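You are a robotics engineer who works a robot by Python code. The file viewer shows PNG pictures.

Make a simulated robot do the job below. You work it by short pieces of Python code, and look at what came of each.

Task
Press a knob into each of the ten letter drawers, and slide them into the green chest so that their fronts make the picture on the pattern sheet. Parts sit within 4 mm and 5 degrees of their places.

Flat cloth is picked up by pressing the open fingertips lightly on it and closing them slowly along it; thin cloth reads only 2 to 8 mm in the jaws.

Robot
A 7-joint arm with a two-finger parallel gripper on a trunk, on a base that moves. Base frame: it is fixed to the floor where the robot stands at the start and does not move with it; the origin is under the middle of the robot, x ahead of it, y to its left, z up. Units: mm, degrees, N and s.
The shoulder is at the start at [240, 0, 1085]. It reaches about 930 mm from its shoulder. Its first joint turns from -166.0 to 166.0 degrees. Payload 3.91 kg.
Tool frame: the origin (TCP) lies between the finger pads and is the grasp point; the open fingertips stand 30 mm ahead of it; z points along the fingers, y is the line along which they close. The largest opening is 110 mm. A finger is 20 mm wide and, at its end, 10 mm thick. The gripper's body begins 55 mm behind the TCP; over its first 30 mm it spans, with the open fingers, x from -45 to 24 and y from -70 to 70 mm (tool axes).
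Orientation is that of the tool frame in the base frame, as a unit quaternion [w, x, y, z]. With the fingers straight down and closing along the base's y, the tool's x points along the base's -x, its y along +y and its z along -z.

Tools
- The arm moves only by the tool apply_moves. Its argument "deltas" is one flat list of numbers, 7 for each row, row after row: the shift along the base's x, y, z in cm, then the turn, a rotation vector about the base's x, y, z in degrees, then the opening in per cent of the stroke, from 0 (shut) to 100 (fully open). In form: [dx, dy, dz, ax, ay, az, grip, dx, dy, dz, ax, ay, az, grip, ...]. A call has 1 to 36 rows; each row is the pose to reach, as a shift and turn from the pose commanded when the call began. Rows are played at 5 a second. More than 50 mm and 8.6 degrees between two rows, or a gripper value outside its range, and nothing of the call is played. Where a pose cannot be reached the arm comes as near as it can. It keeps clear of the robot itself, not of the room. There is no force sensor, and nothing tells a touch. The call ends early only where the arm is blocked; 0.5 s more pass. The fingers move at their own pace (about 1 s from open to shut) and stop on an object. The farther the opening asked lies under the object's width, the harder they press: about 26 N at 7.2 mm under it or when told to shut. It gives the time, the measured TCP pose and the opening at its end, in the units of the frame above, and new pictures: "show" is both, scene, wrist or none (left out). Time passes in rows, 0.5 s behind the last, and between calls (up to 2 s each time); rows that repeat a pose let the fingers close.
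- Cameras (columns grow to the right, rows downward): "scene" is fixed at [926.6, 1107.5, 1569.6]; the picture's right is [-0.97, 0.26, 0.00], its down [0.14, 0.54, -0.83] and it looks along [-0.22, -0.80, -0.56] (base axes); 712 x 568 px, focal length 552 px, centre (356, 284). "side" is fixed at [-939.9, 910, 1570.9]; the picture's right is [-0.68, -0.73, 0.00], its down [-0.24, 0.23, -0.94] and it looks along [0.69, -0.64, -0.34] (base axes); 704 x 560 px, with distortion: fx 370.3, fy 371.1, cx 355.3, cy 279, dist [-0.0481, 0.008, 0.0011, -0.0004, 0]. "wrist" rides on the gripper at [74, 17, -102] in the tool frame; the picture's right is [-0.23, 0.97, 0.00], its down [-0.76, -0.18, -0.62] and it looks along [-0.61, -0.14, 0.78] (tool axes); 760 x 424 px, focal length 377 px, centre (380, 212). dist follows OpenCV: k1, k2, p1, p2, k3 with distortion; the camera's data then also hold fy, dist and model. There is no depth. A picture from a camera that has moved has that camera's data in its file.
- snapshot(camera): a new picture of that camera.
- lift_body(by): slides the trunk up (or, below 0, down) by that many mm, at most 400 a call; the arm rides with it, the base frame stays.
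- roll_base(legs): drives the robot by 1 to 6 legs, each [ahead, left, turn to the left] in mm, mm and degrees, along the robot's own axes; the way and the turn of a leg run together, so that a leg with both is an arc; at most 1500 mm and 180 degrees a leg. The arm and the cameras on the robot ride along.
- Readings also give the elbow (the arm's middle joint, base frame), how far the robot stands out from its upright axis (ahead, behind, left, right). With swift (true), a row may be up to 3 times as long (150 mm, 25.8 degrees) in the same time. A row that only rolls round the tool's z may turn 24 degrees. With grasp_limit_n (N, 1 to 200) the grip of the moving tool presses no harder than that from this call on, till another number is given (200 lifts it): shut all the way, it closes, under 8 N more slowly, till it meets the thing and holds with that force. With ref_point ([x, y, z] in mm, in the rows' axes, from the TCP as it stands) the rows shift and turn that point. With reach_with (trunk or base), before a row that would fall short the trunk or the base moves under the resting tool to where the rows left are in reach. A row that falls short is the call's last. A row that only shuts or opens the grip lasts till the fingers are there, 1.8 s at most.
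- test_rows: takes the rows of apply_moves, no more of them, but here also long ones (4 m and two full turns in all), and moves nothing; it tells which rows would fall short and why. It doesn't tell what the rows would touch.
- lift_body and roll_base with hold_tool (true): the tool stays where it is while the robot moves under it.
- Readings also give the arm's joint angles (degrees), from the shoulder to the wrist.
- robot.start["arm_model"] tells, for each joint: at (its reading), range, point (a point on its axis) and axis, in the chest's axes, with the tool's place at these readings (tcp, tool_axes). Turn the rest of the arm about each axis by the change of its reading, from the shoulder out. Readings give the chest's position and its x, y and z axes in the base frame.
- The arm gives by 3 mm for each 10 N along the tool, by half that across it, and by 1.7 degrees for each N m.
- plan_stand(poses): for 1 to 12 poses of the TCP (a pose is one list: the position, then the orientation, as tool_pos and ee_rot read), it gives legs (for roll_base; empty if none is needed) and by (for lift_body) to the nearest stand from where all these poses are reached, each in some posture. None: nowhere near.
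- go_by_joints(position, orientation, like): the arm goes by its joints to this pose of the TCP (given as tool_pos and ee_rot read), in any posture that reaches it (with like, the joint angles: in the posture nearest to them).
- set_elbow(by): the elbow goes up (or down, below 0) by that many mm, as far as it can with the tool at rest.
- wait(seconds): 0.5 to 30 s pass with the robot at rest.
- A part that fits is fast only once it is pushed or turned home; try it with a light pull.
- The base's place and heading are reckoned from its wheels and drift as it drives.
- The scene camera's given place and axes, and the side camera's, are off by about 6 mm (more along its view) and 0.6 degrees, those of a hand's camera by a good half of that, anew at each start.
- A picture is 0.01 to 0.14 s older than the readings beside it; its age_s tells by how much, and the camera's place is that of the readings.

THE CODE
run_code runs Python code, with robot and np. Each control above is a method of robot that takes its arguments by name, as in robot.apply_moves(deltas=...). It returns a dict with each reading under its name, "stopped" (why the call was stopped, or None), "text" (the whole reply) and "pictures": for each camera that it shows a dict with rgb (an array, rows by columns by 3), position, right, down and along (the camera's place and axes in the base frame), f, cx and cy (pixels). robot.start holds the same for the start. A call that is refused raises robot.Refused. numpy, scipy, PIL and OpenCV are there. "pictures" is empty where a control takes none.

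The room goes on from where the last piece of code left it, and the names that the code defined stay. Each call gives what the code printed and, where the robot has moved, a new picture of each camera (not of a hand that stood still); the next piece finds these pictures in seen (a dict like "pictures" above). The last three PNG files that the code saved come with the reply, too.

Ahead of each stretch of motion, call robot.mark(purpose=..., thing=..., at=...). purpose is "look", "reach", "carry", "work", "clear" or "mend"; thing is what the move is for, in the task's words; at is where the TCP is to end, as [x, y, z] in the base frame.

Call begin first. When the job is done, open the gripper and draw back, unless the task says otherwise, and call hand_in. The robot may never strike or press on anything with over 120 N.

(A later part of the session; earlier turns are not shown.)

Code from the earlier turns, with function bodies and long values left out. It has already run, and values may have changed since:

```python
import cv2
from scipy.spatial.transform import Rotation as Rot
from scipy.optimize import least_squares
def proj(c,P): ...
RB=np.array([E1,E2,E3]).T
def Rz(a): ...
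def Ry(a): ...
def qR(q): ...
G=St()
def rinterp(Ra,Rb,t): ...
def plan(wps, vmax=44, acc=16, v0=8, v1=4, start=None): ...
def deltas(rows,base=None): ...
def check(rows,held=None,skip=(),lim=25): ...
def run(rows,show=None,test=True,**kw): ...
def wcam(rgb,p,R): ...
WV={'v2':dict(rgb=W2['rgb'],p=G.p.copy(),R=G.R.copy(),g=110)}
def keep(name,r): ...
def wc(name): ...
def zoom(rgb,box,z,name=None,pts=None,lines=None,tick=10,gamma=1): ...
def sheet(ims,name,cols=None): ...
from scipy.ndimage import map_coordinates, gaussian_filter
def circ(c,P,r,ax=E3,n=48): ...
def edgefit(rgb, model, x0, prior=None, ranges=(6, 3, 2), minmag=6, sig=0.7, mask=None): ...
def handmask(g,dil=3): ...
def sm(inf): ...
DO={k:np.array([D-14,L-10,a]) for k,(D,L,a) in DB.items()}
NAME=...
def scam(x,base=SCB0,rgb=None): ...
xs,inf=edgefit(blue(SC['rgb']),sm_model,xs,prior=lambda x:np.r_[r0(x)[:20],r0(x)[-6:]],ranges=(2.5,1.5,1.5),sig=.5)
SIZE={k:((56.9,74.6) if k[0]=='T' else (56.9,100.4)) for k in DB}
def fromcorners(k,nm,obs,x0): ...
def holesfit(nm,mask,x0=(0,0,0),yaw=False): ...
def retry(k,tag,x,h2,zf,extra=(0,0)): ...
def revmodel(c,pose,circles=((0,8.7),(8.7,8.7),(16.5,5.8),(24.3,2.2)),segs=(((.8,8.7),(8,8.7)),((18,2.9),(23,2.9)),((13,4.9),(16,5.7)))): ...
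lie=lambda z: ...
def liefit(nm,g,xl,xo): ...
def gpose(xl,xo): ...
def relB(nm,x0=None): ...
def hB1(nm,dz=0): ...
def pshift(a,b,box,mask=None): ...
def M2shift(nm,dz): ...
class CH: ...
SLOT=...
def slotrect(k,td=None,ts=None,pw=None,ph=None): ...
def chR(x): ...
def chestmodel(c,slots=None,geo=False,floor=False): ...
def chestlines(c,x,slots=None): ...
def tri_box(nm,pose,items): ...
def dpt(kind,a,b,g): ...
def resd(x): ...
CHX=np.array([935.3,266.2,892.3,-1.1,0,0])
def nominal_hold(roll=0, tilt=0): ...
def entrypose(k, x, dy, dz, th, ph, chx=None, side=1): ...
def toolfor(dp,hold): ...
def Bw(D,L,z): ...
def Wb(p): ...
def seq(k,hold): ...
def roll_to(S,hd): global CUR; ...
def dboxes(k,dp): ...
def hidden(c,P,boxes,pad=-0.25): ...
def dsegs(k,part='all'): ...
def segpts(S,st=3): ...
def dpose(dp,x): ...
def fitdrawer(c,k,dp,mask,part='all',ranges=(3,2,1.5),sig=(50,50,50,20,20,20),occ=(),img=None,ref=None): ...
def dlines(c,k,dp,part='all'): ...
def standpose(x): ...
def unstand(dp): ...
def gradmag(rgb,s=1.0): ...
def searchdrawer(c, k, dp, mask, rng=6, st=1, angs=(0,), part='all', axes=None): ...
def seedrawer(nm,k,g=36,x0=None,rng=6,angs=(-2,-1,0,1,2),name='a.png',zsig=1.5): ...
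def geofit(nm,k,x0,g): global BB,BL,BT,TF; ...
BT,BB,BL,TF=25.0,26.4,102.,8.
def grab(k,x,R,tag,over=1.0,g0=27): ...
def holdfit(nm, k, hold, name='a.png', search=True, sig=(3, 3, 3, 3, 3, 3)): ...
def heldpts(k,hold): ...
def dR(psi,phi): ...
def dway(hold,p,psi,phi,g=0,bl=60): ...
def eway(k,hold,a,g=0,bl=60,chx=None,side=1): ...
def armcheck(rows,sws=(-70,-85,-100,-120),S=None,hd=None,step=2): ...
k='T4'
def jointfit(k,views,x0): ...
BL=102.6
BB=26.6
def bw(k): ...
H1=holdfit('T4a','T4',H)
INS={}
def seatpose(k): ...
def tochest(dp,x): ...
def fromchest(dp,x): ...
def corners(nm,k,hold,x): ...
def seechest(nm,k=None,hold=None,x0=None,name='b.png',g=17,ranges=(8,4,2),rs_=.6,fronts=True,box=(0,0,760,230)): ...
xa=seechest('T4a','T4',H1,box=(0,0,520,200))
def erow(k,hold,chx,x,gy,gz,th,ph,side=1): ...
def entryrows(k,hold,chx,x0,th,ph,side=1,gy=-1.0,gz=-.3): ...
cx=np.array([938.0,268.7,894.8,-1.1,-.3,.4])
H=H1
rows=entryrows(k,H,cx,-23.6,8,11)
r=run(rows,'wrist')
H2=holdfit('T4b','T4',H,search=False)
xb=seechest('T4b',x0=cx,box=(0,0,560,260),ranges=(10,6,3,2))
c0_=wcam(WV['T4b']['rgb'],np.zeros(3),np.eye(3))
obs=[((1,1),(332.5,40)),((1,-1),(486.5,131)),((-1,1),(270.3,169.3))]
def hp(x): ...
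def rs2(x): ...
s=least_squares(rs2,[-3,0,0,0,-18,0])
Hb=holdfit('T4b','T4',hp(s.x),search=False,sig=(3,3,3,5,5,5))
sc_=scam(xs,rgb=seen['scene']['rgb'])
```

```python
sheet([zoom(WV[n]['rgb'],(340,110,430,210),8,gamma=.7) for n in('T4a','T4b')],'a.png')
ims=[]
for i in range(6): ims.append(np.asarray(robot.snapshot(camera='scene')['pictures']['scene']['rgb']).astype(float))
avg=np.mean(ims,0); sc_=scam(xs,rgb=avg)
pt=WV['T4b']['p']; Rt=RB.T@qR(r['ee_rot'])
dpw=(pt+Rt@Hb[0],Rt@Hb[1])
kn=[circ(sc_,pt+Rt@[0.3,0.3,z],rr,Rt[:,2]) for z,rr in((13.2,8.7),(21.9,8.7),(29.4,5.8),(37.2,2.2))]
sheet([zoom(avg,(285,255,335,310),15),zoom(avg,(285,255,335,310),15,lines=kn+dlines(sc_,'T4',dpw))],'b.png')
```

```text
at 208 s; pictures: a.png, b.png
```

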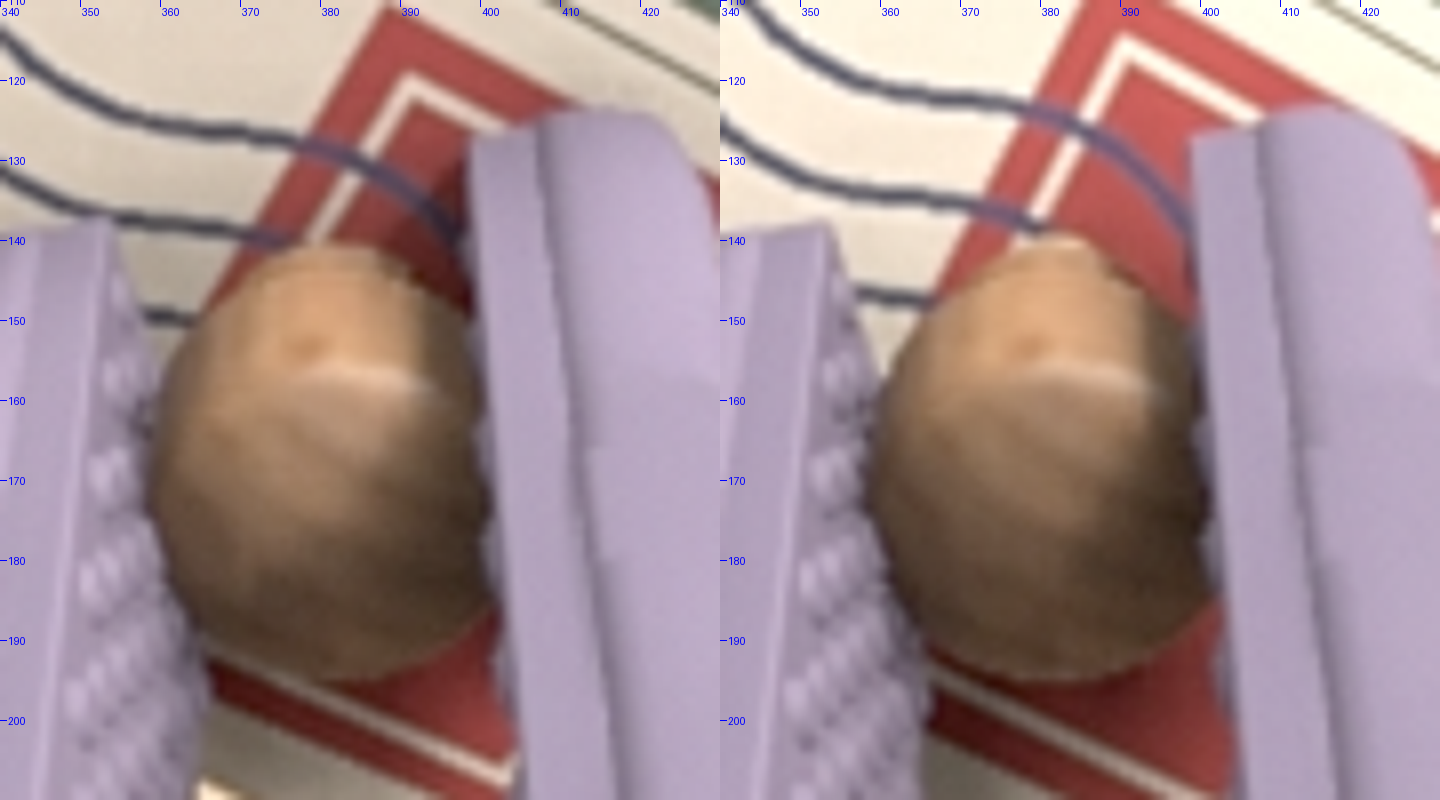

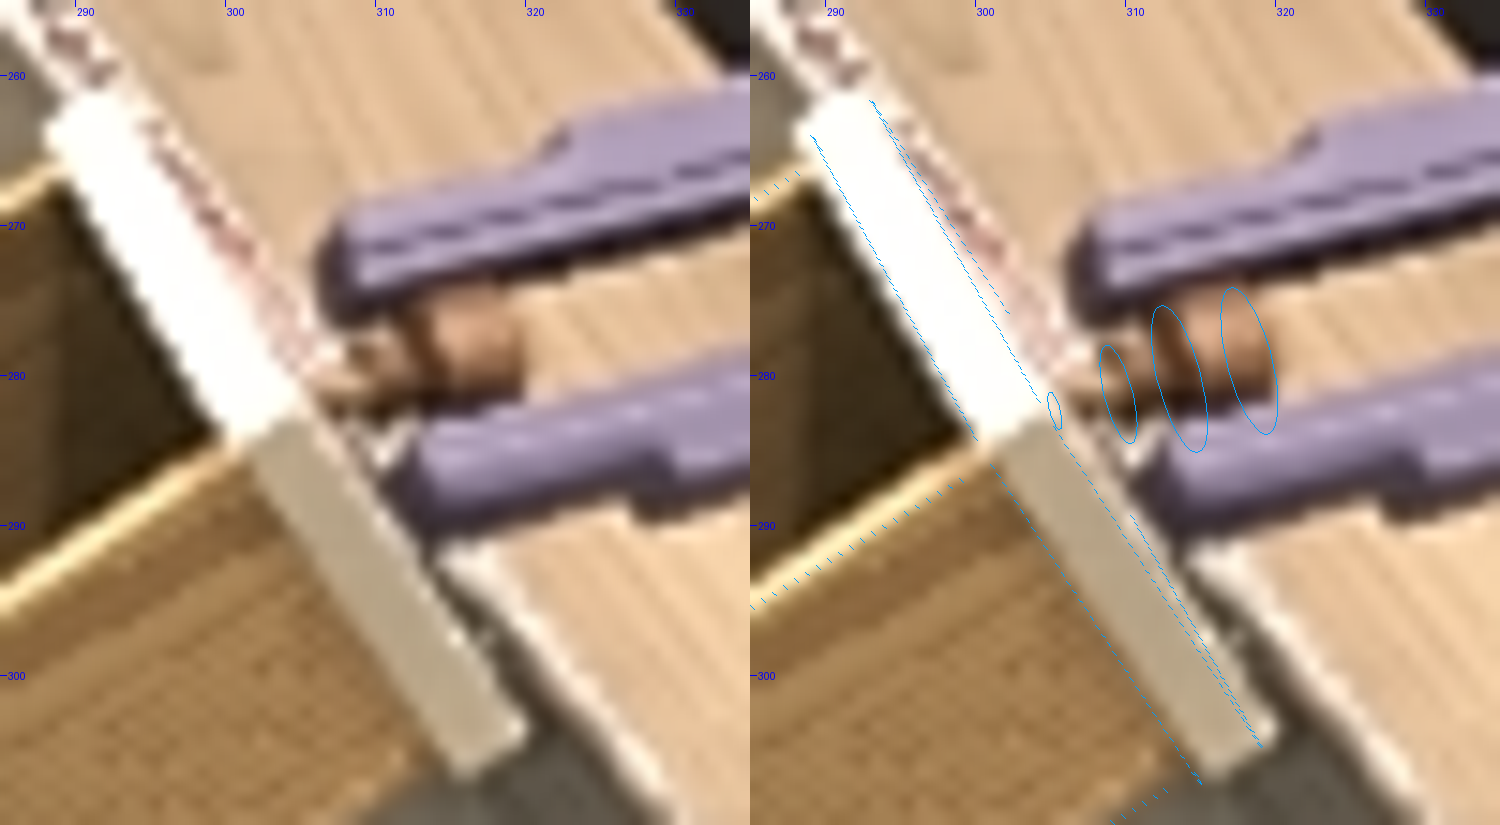

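```python
def texmatch(nmA,HA,nmB,HB,k,g=17):
    cA=wcam(WV[nmA]['rgb'],np.zeros(3),np.eye(3)); cB=wcam(WV[nmB]['rgb'],np.zeros(3),np.eye(3)); h,w=SIZE[k]
    X,Y=np.meshgrid(np.arange(-h/2+1.2,h/2-1.2,.35),np.arange(-w/2+1.2,w/2-1.2,.35)); Q=np.c_[X.ravel(),Y.ravel(),0*X.ravel()]
    m=handmask(g,3).astype(np.uint8); cv2.circle(m,(380,168),33,0,-1)
    ok=np.ones(len(Q),bool)
    for c,Hh in((cA,HA),(cB,HB)):
        uv=proj(c,Q@Hh[1].T+Hh[0]).astype(int); ok&=m[np.clip(uv[:,1],0,423),np.clip(uv[:,0],0,759)]>0
    Q=Q[ok]; x=np.zeros(6)
    def prep(rgb,s):
        I=np.log(np.asarray(rgb)[...,1].astype(float)+8); return gaussian_filter(I,s)-gaussian_filter(I,s*1.0+3)
    smp=lambda I,uv:map_coordinates(I,[uv[:,1]-.5,uv[:,0]-.5],order=1)
    for s in(2,1,.6):
        a=smp(prep(cA['rgb'],s),proj(cA,Q@HA[1].T+HA[0])); IB=prep(cB['rgb'],s)
        def res(x):
            p,R=dpose(HB,x); b=smp(IB,proj(cB,Q@R.T+p)); return b/b.std()-a/a.std()
        sol=least_squares(res,x,loss='soft_l1',f_scale=.3,diff_step=None,x_scale=1.,jac='3-point'); x=sol.x
    print('tex',x,'corr',1-np.mean(res(x)**2)/2)
    return dpose(HB,x)
Hb2=texmatch('T4a',H,'T4b',Hb,'T4')
for Hh in(Hb,Hb2):
    inv=lambda P:Hh[1].T@(np.array(P,float)-Hh[0])
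    print('mouth',Hh[0],'turn',np.degrees(Rot.from_matrix(Hh[1]@H[1].T).as_rotvec()),'peg tip in drawer frame',inv(H[0]+H[1]@[0,0,-8.0]))
    for y in(-8.2,-13,-16,8.2): print('  fingertip',y,inv([-10,y,29.4]),inv([10,y,29.4]))
corners('T4b','T4',Hb2,xb)
print(WV['T4a']['r']['chest position'],WV['T4a']['r']['chest axes'],r['chest position'])
for n in('k1p','k2p'): print(n,WV[n]['p'],Wb(WV[n]['r']['tool_pos']))
```

```text
tex [ 0.33  0.4  -0.78  1.97 -0.48  0.33] corr 0.9708370992477023
mouth [-2.09 -0.19 35.96] turn [ 12.43 -20.53   0.97] peg tip in drawer frame [ 2.44  1.35 -0.43]
  fingertip -8.2 [-12.94   0.09   1.48] [ 0.18 13.49  8.45]
  fingertip -13 [-16.     3.64   0.43] [-2.89 17.03  7.41]
  fingertip -16 [-17.92   5.85  -0.22] [-4.8  19.25  6.76]
  fingertip 8.2 [ -2.47 -12.02   5.05] [10.64  1.38 12.02]
mouth [-1.76  0.2  35.18] turn [ 14.43 -21.     0.99] peg tip in drawer frame [ 2.34  1.45 -1.3 ]
  fingertip -8.2 [-13.1    0.3    0.17] [-0.13 13.76  7.27]
  fingertip -13 [-16.12   3.84  -1.03] [-3.14 17.3   6.07]
  fingertip -16 [-18.     6.05  -1.78] [-5.03 19.51  5.32]
  fingertip 8.2 [ -2.81 -11.79   4.28] [10.16  1.68 11.39]
  TL depth 3.8 side gap 7.1 vert gap 44.8
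  TR depth -0.1 side gap -5.1 vert gap 45.6
  BL depth -18.4 side gap 5.3 vert gap -36.3
  BR depth -22.4 side gap -3.3 vert gap -37.1
  front [-93.29  -0.46   5.05] turn [ 1.37 25.61 -3.06]
[477.3, -103.9, 1147.9] [[0.4979, 0.8672, -0.0001], [-0.8672, 0.4979, 0.0], [0.0, 0.0001, 1.0]] [473.9, -105.4, 1147.3]
k1p [691.9 369.5 983. ] [691.21 370.51 989.9 ]
k2p [766.4  225.16 983.84] [765.55 225.89 989.8 ]
at 208 s; pictures: none, as the robot has not moved
```

```python
Hm=((Hb[0]+Hb2[0])/2,rinterp(Hb[1],Hb2[1],.5))
pa=Wb(r['tool_pos'])+[2.2,1.8,.3]; Ra=G.R.copy(); piv=np.array([-10,-10,29.4]); PV=pa+Ra@piv
Rd=Ra@Hm[1]; za=-Rd[:,2]; ax_=np.cross(Ra[:,2],za); an=np.degrees(np.arcsin(np.linalg.norm(ax_))); ax_/=np.linalg.norm(ax_); print('angle',an,ax_,'delta',G.p-pa)
def pinned(t,d):
    R=Rot.from_rotvec(np.radians(an*t)*ax_).as_matrix()@Ra; dirn=Rz(-8+3*t)@Ry(15+3*t)@[1,0,0]
    return PV-R@piv+d*dirn,R,0.
rows=[pinned(t,d) for t,d in((0.02,14),(.07,12),(.15,11),(.25,11),(.35,11),(.45,11),(.52,11),(.55,11))]
print(np.round([r_[0] for r_ in rows],1)); print(check(rows,lim=40))
robot.mark(purpose='mend',thing='knob of drawer '+NAME['T4'],at=Bw(*rows[-1][0]).tolist())
r=run(rows,'wrist'); keep('T4c',r)
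Hg=(H[0]+(Hm[0]-H[0])*.45,rinterp(H[1],Hm[1],.45))
Hc=texmatch('T4a',H,'T4c',Hg,'T4')
def pegstate(Hh):
    inv=lambda P:Hh[1].T@(np.array(P,float)-Hh[0])
    print('mouth',Hh[0],'turn',np.degrees(Rot.from_matrix(Hh[1]@H[1].T).as_rotvec()),'peg tip',inv(H[0]+H[1]@[0,0,-8.0]),'fingertip',inv([-10,-10,29.4]))
pegstate(Hc)
sheet([zoom(WV['T4c']['rgb'],(260,0,510,240),3,lines=dlines(wcam(None,np.zeros(3),np.eye(3)),'T4',Hc),tick=20),zoom(robot.snapshot(camera='scene')['pictures']['scene']['rgb'],(250,235,350,330),7.5)],'a.png')
```

```text
angle 25.013980820017466 [ 0.02  0.99 -0.14] delta [15.32 -2.58 -4.27]
[[ 812.7  154.5 1041.7]
 [ 811.   154.9 1042.8]
 [ 810.6  155.2 1044.1]
 [ 811.3  155.4 1045.2]
 [ 812.1  155.6 1046.4]
 [ 812.9  155.8 1047.5]
 [ 813.5  155.9 1048.2]
 [ 813.7  156.  1048.5]]
{'M2': (36, 0)}
t 209.8 n 8 stopped None cmd [ 813.71  156.   1048.52] err [-11.65   0.81   1.28] rot [-0.2   0.54  0.28] grip 16.6 elbow [ 252.  131. 1171.] sz 1146.8 q [-93, 95, 102, 142, 51, 4, 3]
tex [-0.47  0.72 -0.82 -0.25  1.56  1.61] corr 0.9903170895569895
mouth [-1.18  0.89 31.38] turn [ 5.93 -7.7   1.99] peg tip [ 1.64  1.54 -5.84] fingertip [-14.05   1.66  -0.43]
at 210 s; pictures: scene, wrist, side, a.png
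```

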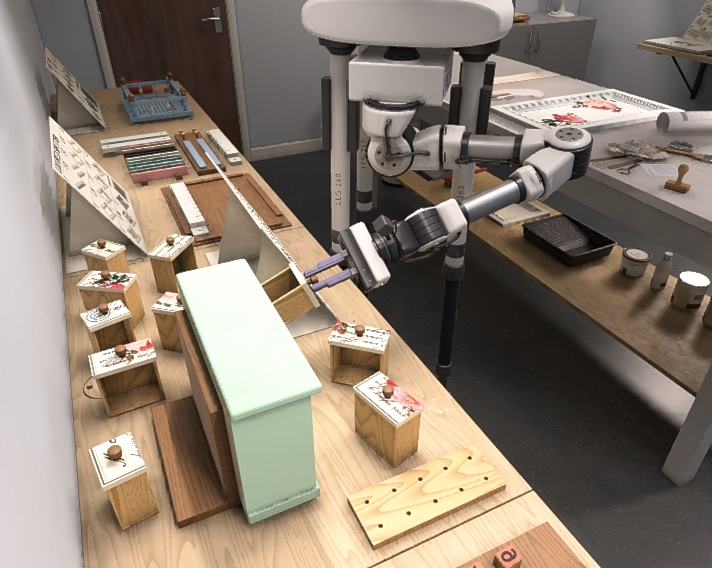

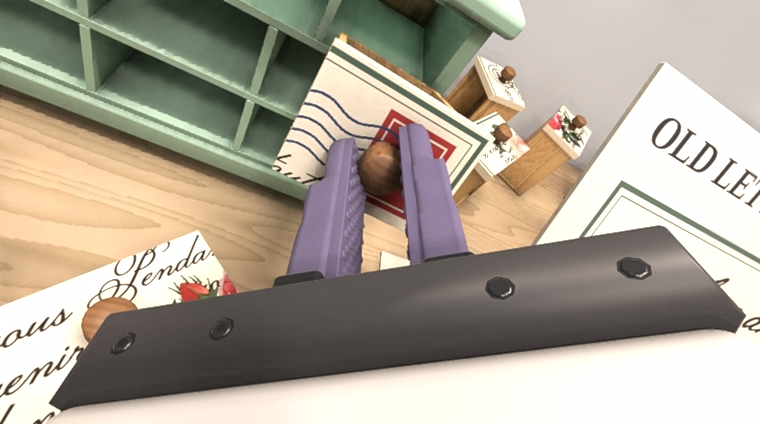

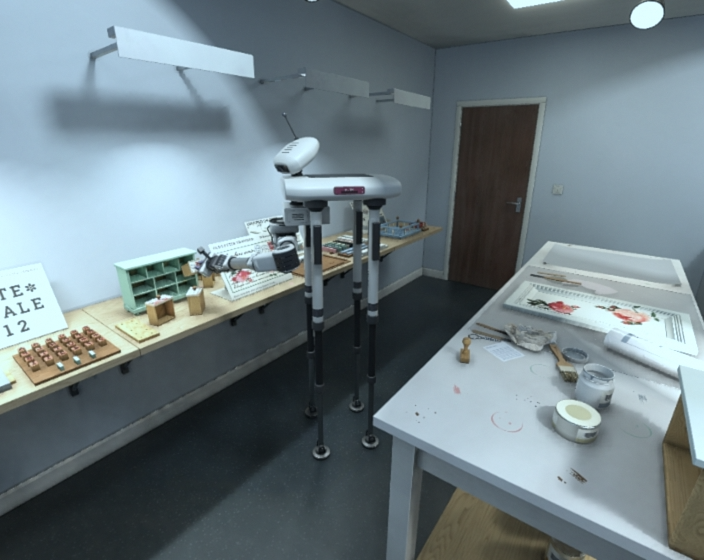

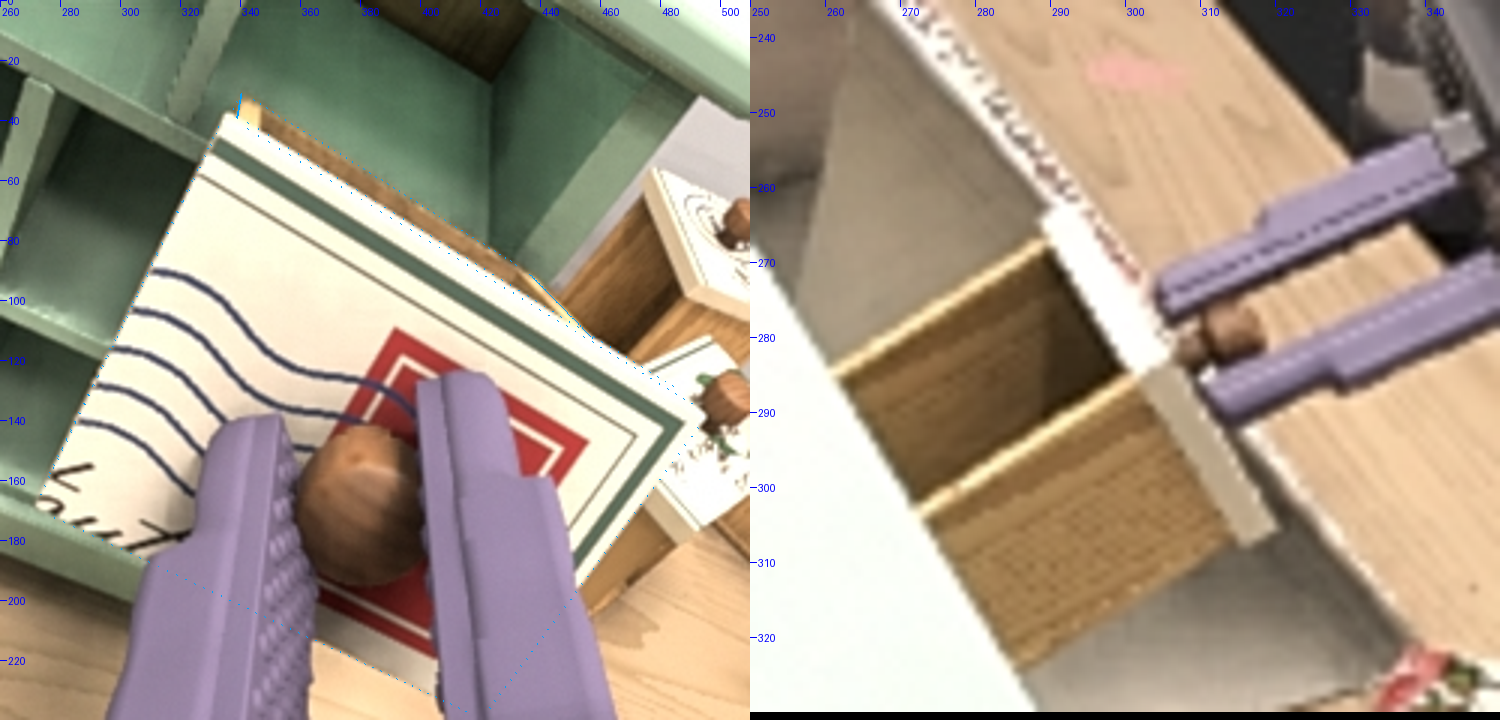

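```python
pa=Wb(r['tool_pos'])+[2.2,1.8,.3]; Ra=G.R.copy(); PV=pa+Ra@piv
Rd=Ra@Hc[1]; za=-Rd[:,2]; ax_=np.cross(Ra[:,2],za); an=np.degrees(np.arcsin(np.linalg.norm(ax_))); ax_/=np.linalg.norm(ax_); print('angle',an,ax_,'delta',G.p-pa, 'axis',za)
d0_=G.p-pa; d1_=11*(Rz(-5)@Ry(19)@[1,0,0])
def pinned2(t,s=1):
    R=Rot.from_rotvec(np.radians(an*t)*ax_).as_matrix()@Ra
    return PV-R@piv+s*(d0_+(d1_-d0_)*min(t,1)),R,0.
rows=[pinned2(t,s) for t,s in((.08,1),(.25,1),(.45,1),(.65,1),(.83,1),(.95,1.03),(1.02,1.08))]
print(np.round([r_[0] for r_ in rows],1))
r=run(rows,'wrist'); keep('T4d',r)
Hd=texmatch('T4a',H,'T4d',H,'T4'); pegstate(Hd)
sheet([zoom(WV[n]['rgb'],(340,110,430,210),5.5,gamma=.7) for n in('T4a','T4c','T4d')],'a.png')
zoom(robot.snapshot(camera='scene')['pictures']['scene']['rgb'],(250,235,350,330),7.5,'b.png')
```

```text
angle 10.00536473069334 [ 0.04  1.   -0.05] delta [ 9.45 -2.61 -1.58] axis [ 0.92 -0.06 -0.39]
[[ 814.1  156.1 1048.7]
 [ 814.9  156.4 1049.1]
 [ 815.8  156.8 1049.6]
 [ 816.8  157.1 1050. ]
 [ 817.7  157.4 1050.3]
 [ 818.6  157.6 1050.4]
 [ 819.5  157.7 1050.4]]
t 211.4 n 7 stopped None cmd [ 819.46  157.66 1050.42] err [-14.03  -2.41   3.48] rot [-0.05 -0.31  0.02] grip 16.4 elbow [ 282.  138. 1255.] sz 1146.8 q [-89, 108, 100, 142, 46, 4, -2]
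tex [-0.9   0.25 -0.   -0.15 -0.27  1.49] corr 0.9883347804156632
mouth [-0.61  0.56 29.44] turn [-0.15 -0.27  1.49] peg tip [ 0.5   0.85 -8.  ] fingertip [-14.08   1.16  -0.05]
at 211 s; pictures: scene, wrist, side, a.png, b.png
```

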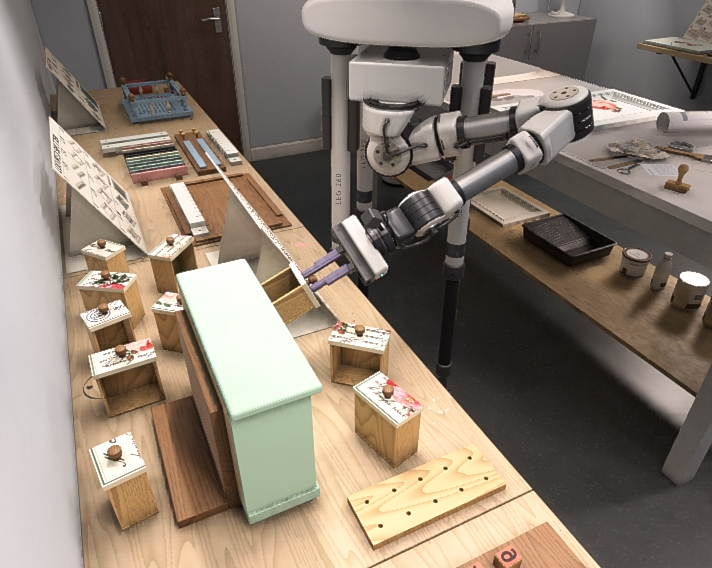

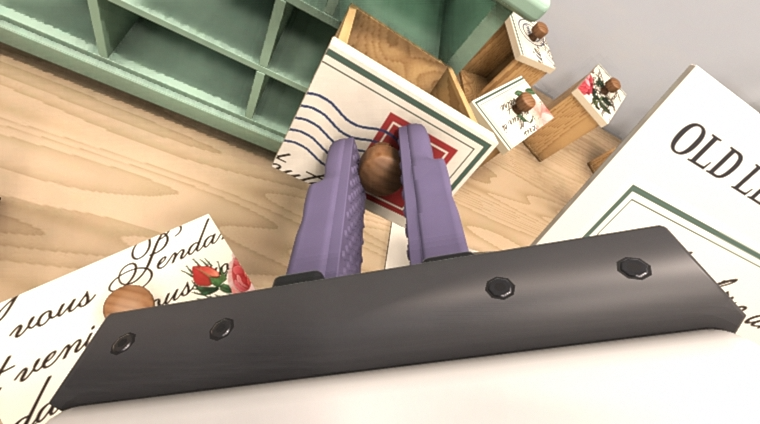

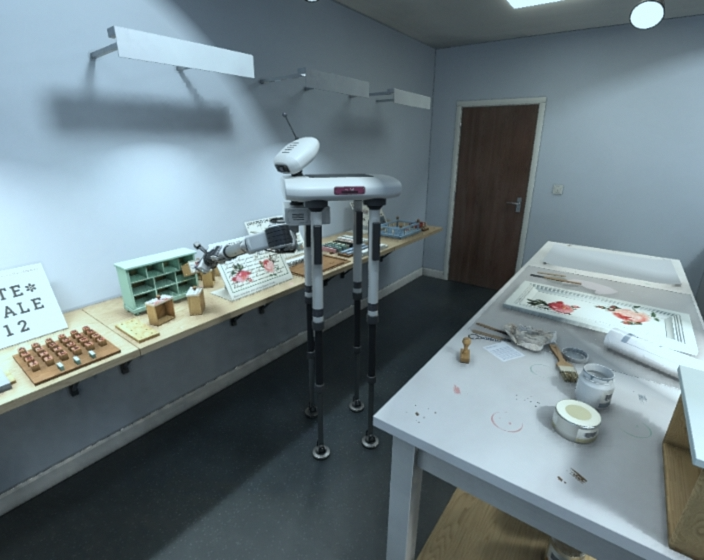

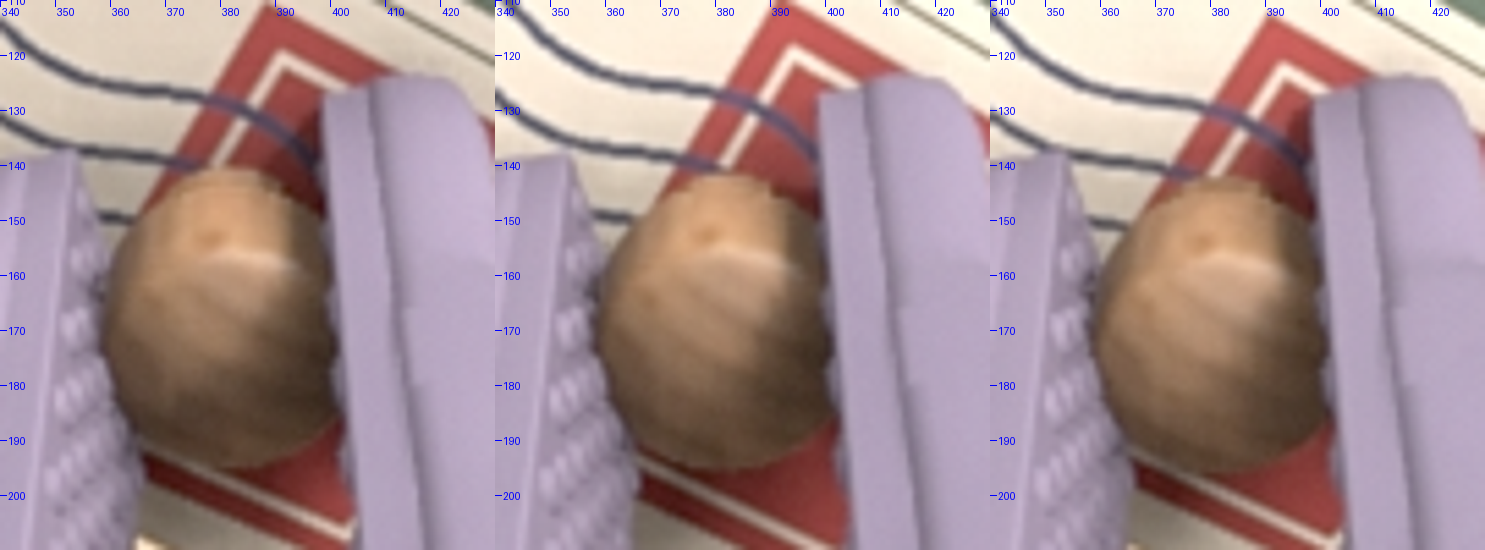

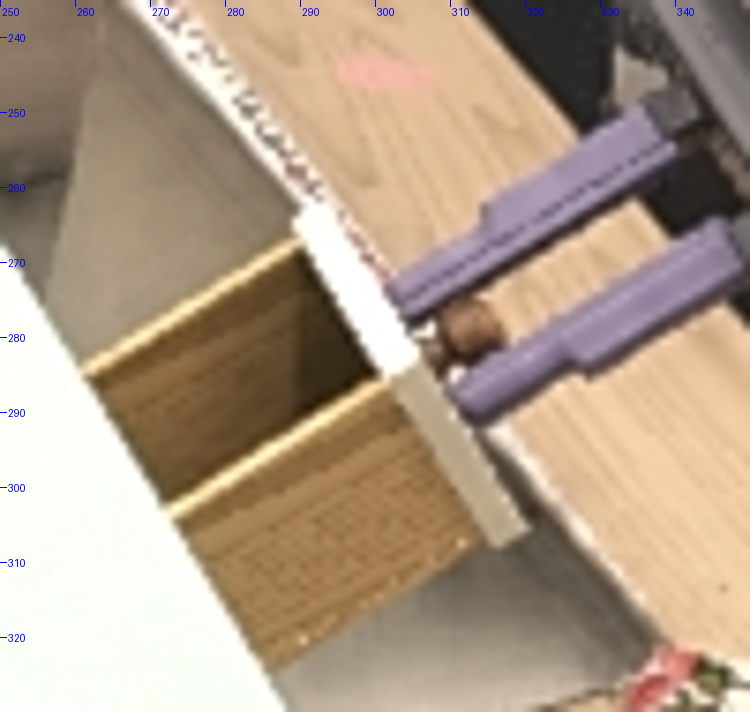

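```python
cT=wcam(None,np.zeros(3),np.eye(3))
def knobshift(nA,nB,HA,HB):
    out={}
    for lab,zz,box in(('dome',17.5,(364,160,398,199)),('top',6,(366,136,396,152))):
        a=np.log(np.asarray(WV[nA]['rgb']).astype(float)+8); b=np.log(np.asarray(WV[nB]['rgb']).astype(float)+8)
        f=lambda I:gaussian_filter(I,(.7,.7,0))-gaussian_filter(I,(3,3,0))
        a,b=f(a),f(b); U,V=np.meshgrid(np.arange(box[0],box[2]),np.arange(box[1],box[3]))
        def res(x): return np.ravel([map_coordinates(b[...,ch],[V+x[1],U+x[0]],order=3)-a[V,U,ch] for ch in range(3)])
        s=least_squares(res,[0,.7],loss='soft_l1',f_scale=.03)
        print(lab,'seen shift',s.x,'if fixed to the front',proj(cT,HB[0]+HB[1]@[0,0,zz])-proj(cT,HA[0]+HA[1]@[0,0,zz]))
knobshift('T4a','T4d',H,Hd)
knobshift('T4a','T4b',H,Hb2)
knobshift('T4a','T4c',H,Hc)
sheet([zoom(WV[n]['rgb'],(352,132,408,202),12,gamma=.6) for n in('T4a','T4d')],'a.png')
```

```text
dome seen shift [0.17 1.51] if fixed to the front [1.04 1.71]
top seen shift [1.35 1.63] if fixed to the front [1.08 1.76]
dome seen shift [-0.12 -0.8 ] if fixed to the front [  8.29 -21.89]
top seen shift [-0.45  0.5 ] if fixed to the front [ 3.16 -8.8 ]
dome seen shift [ 0.11 -0.46] if fixed to the front [ 5.81 -6.34]
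top seen shift [2.31 0.2 ] if fixed to the front [ 3.32 -1.79]
at 211 s; pictures: a.png
```

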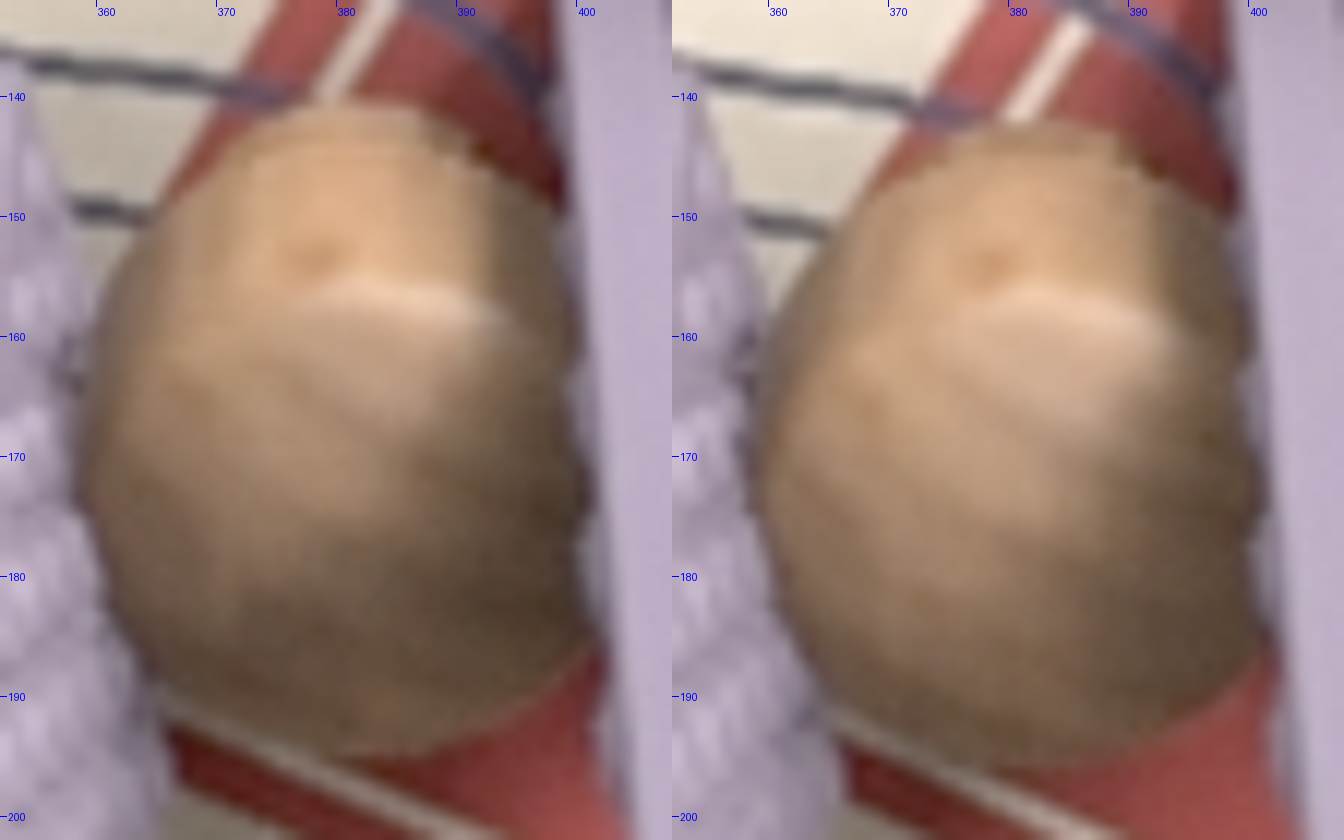

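```python
def entrypose(k,x,dy,dz,th,ph,chx=None,side=1,vert=1):
    # leading rear corner (top if vert>0, else bottom) at depth x, dy from its wall, dz from its ceiling or floor
    chx=CHX if chx is None else chx; l,r_,b,t=slotrect(k)
    R=Rz(-side*th)@Ry(vert*ph)@Ry(-90); c=np.array([x,(l-dy) if side>0 else (r_+dy),t-dz if vert>0 else b+dz]); p=c-R@[BT if vert>0 else -BB,side*bw(k),-BL]
    Rc=chR(chx); return chx[:3]+Rc@p,Rc@R
def erow(k,hold,chx,x,gy,gz,th,ph,side=1,vert=1,g=0.):
    xx=max(x,0); t=toolfor(entrypose(k,x,gy+xx*np.tan(np.radians(th)),gz+xx*np.tan(np.radians(ph)),th,ph,chx=chx,side=side,vert=vert),hold); return (t[0],t[1],g)
cx=np.array([938.0,268.4,894.4,-1.1,-.3,.3]); pa=Wb(r['tool_pos'])+[2.2,1.8,.3]; zt=G.R[:,2]
end=erow(k,Hd,cx,-8,3,3,6,7,1,-1); mid=erow(k,Hd,cx,-17,3,3,6,-7,1,1); mid=erow(k,Hd,cx,-24,3,-6,5,-8,1,-1)
rows=[(G.p+(pa-G.p)*f,G.R,0.) for f in(.25,.6,1)]
rows+=plan([(pa-13*zt,G.R,0,8),(mid[0],mid[1],0,30),end],vmax=18,acc=5,v0=3,v1=3,start=rows[-1])
hp_=heldpts(k,Hd)
for p,R,g in rows:
    q,Rq_=tochest((p+R@Hd[0],R@Hd[1]),cx); print(p.round(1),[round((q+Rq_@[X,s*bw(k),-BL])[0],1) for X in(BT,-BB) for s in(1,-1)],end=' | ')
print(check(rows,hp_,skip=('chest',),lim=40),check(rows,lim=40)); armcheck(rows,(-80,-110,-130))
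print(robot.test_rows(deltas=deltas(rows))['text'])
```

```text
[ 816.5  157.5 1051.4] [np.float64(14.2), np.float64(10.1), np.float64(-6.6), np.float64(-10.7)] | [ 812.4  157.3 1052.7] [np.float64(10.1), np.float64(5.9), np.float64(-10.7), np.float64(-14.9)] | [ 807.6  157.1 1054.2] [np.float64(5.4), np.float64(1.2), np.float64(-15.5), np.float64(-19.6)] | [ 805.1  157.2 1055.3] [np.float64(2.8), np.float64(-1.3), np.float64(-18.0), np.float64(-22.1)] | [ 798.3  157.7 1058. ] [np.float64(-3.8), np.float64(-8.0), np.float64(-24.5), np.float64(-28.6)] | [ 793.7  158.7 1058.2] [np.float64(-7.4), np.float64(-11.8), np.float64(-26.3), np.float64(-30.7)] | [ 791.1  159.9 1056.7] [np.float64(-8.8), np.float64(-13.5), np.float64(-25.3), np.float64(-30.0)] | [ 788.5  161.  1055.2] [np.float64(-10.5), np.float64(-15.6), np.float64(-24.5), np.float64(-29.6)] | [ 785.9  162.2 1053.8] [np.float64(-12.6), np.float64(-18.0), np.float64(-24.0), np.float64(-29.5)] | [ 784.1  163.2 1051.7] [np.float64(-14.3), np.float64(-20.0), np.float64(-23.1), np.float64(-28.9)] | [ 783.4  164.1 1048.6] [np.float64(-15.1), np.float64(-21.2), np.float64(-21.4), np.float64(-27.5)] | [ 784.   164.9 1044.6] [np.float64(-15.2), np.float64(-21.5), np.float64(-18.8), np.float64(-25.2)] | [ 785.5  165.5 1039.8] [np.float64(-14.5), np.float64(-21.2), np.float64(-15.6), np.float64(-22.2)] | [ 787.1  166.  1035.1] [np.float64(-14.1), np.float64(-21.0), np.float64(-12.7), np.float64(-19.5)] | [ 788.4  166.5 1031.3] [np.float64(-14.1), np.float64(-21.1), np.float64(-10.6), np.float64(-17.7)] | [ 789.3  166.8 1028.6] [np.float64(-14.1), np.float64(-21.3), np.float64(-9.2), np.float64(-16.4)] | [ 789.9  167.  1026.8] [np.float64(-14.2), np.float64(-21.4), np.float64(-8.4), np.float64(-15.6)] | [ 790.2  167.1 1026.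 ] [np.float64(-14.3), np.float64(-21.5), np.float64(-8.0), np.float64(-15.3)] | {'M2': (15, 17)} {'M2': (15, 17)}
-80 {'up': ('sheet', 276, 0), 'el': ('table', 404, 17), 'fo': ('M2', 90, 17)} q6 9 28 q7 -39 115
-110 {'up': ('sheet', 276, 0), 'el': ('table', 329, 0), 'fo': ('M2', 90, 17)} q6 22 41 q7 -37 48
-130 {'up': ('table', 245, 0), 'el': ('table', 247, 0), 'fo': ('M2', 90, 17)} q6 36 60 q7 -34 21
dist 298 347
every row is in reach
at 211 s; pictures: scene, wrist, side
```

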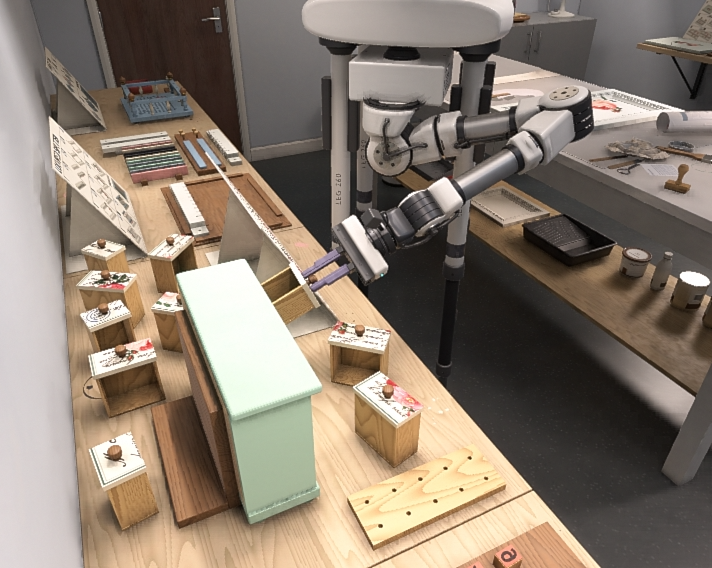

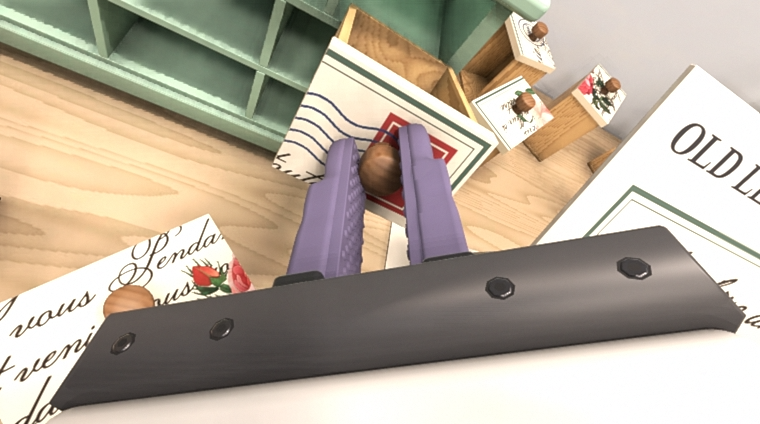

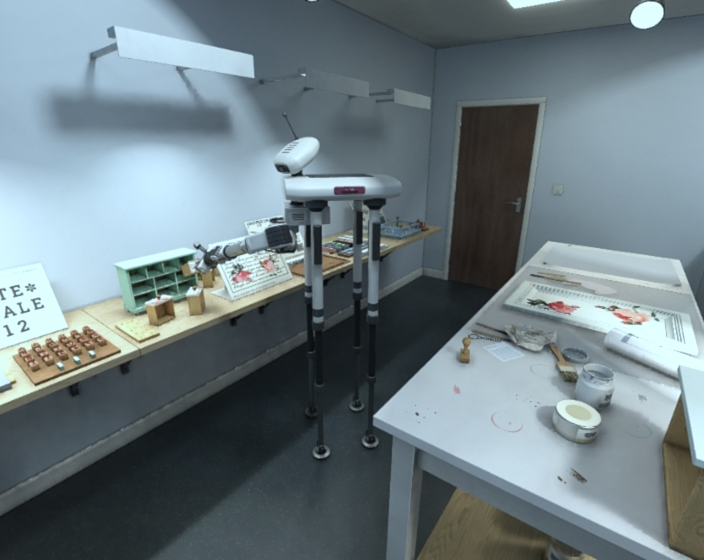

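```python
robot.mark(purpose='mend',thing='drawer '+NAME['T4'],at=Bw(*rows[-1][0]).tolist())
r=run(rows,'wrist'); keep('T4e',r)
He=holdfit('T4e','T4',Hd,search=False); xe=seechest('T4e','T4',He,x0=cx,box=(0,0,560,240)); corners('T4e','T4',He,xe)
```

```text
t 215.3 n 18 stopped None cmd [ 790.23  167.1  1025.96] err [-2.42  0.44  0.34] rot [-0.28  0.09  0.53] grip 16.6 elbow [266.  33. 925.] sz 1145.9 q [-106, 54, 105, 134, 47, 28, 30]
T4 in hand [-3.25 -3.23 33.17] moved [-2.63 -3.79  3.73] turned [-0.8   2.35 -1.31] {'n': 62, 'N': 212, 'med': 0.27, 'inl': 47}
first [939.82 267.24 892.96  -1.34  -0.36   0.35] {'n': 157, 'N': 323, 'med': 0.13, 'inl': 153}
chest [940.04 267.28 892.91  -1.24  -0.45   0.37] {'n': 225, 'N': 497, 'med': 0.11, 'inl': 221}
  TL depth -13.1 side gap -2.1 vert gap 0.1
  TR depth -19.2 side gap 4.3 vert gap -1.7
  BL depth -5.1 side gap -0.0 vert gap 3.9
  BR depth -11.2 side gap 2.2 vert gap 5.7
  front [-105.25   10.63  -11.79] turn [-1.92 -9.04 -4.89]
at 215 s; pictures: scene, wrist, side, a.png, b.png
```

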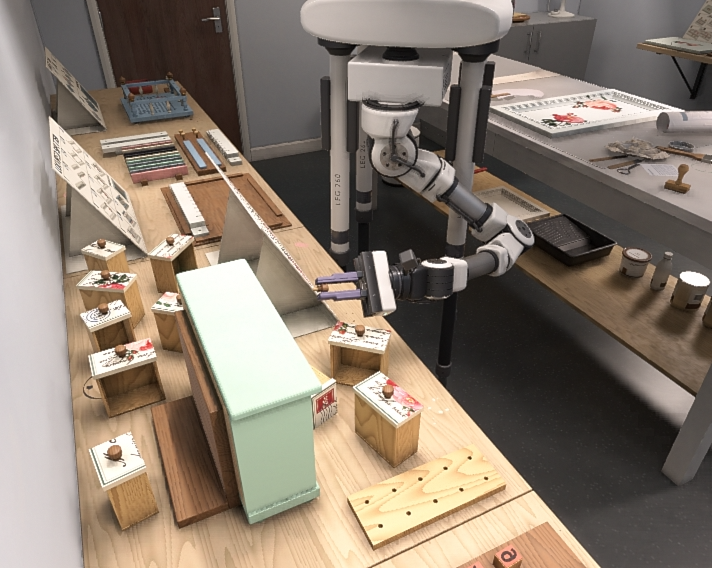

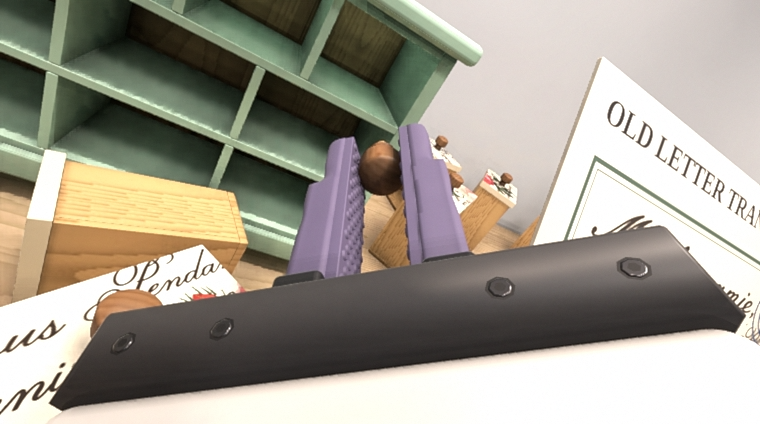

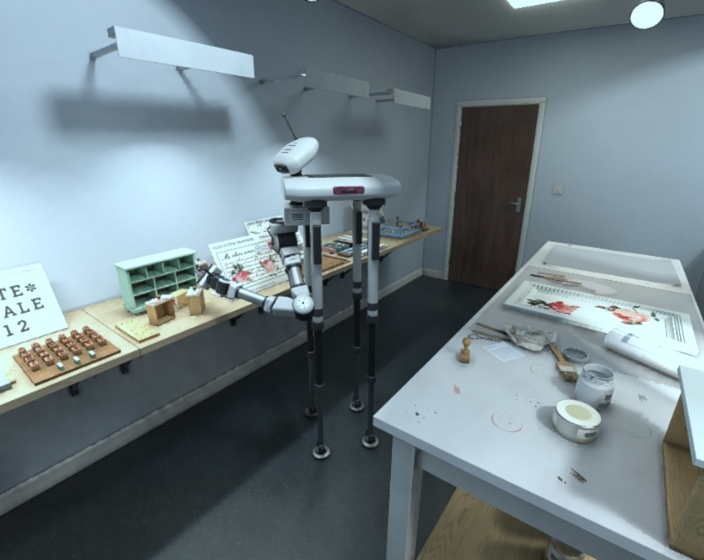

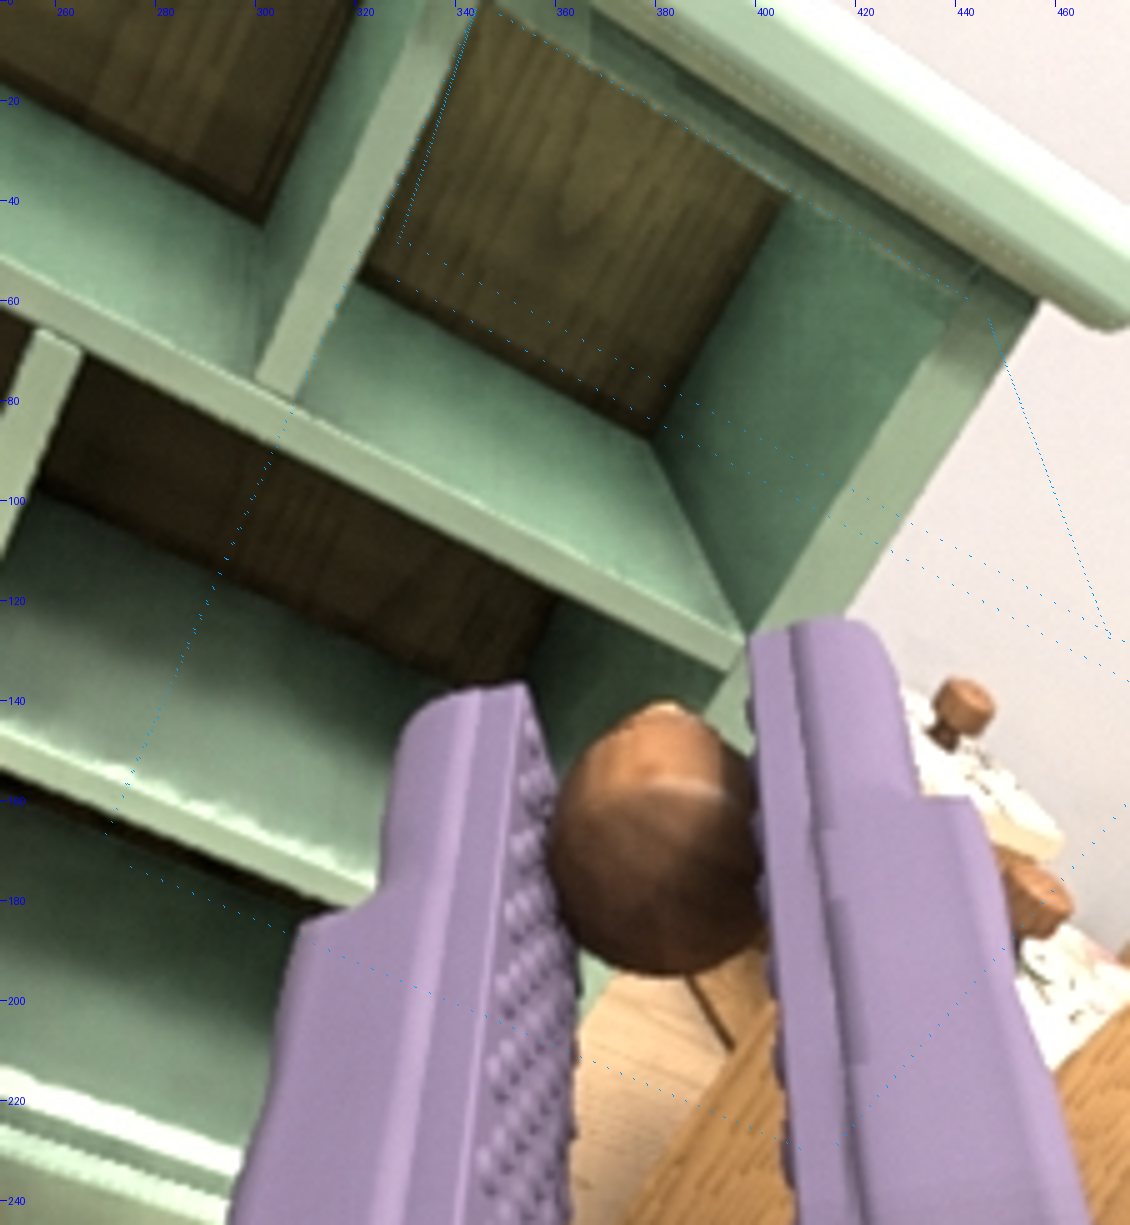

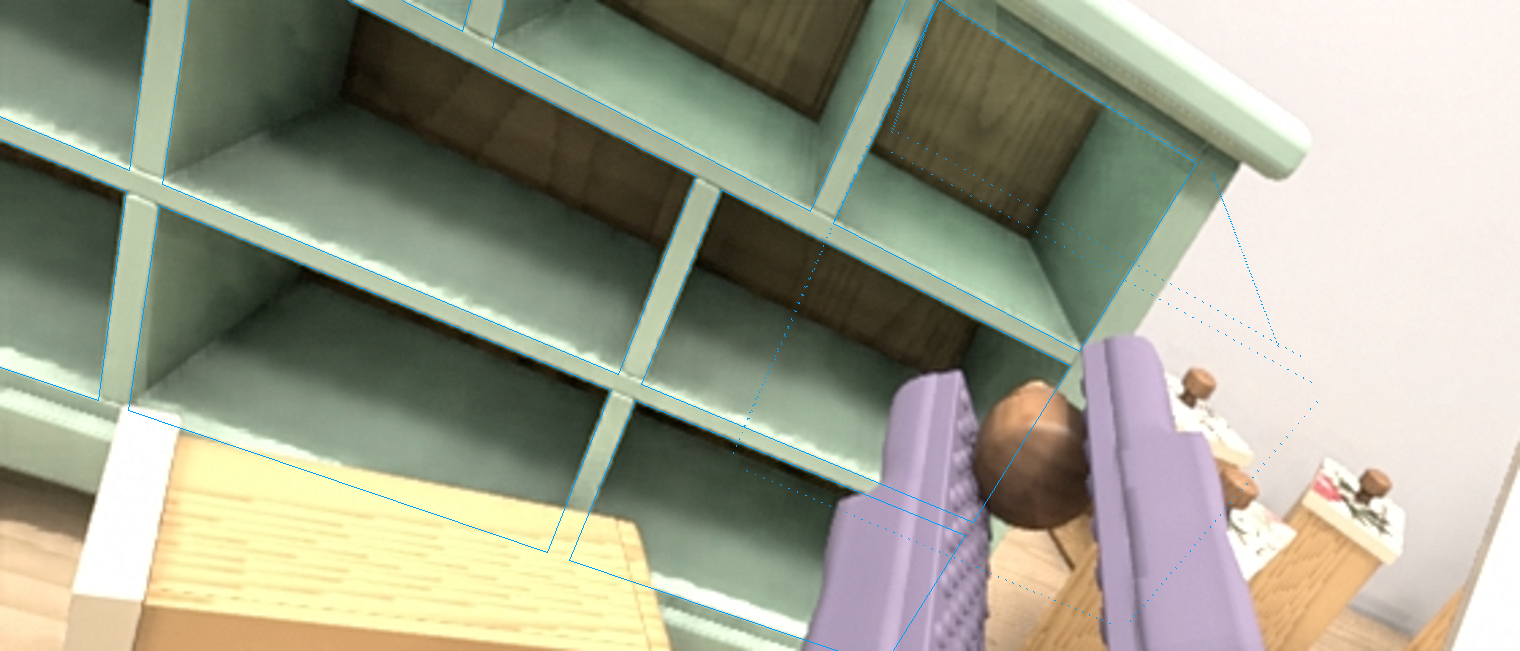

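```python
def scenecam(n=4):
    return scam(xs,rgb=np.mean([np.asarray(robot.snapshot(camera='scene')['pictures']['scene']['rgb']).astype(float) for i in range(n)],0))
sc_=scenecam()
L=[]
for j in('M2','B1'): L+=dlines(sc_,j,standpose([*DO[j],954]))
zoom(sc_['rgb'],(280,300,440,470),7,'a.png',lines=L)
zoom(WV['T4e']['rgb'],(0,120,300,420),4.5,'b.png',lines=dlines(wc('T4e'),'M2',standpose([*DO['M2'],954])),tick=20)
zoom(seen['side']['rgb'],(110,240,240,340),9,'c.png')
```

```text
at 215 s; pictures: a.png, b.png, c.png
```

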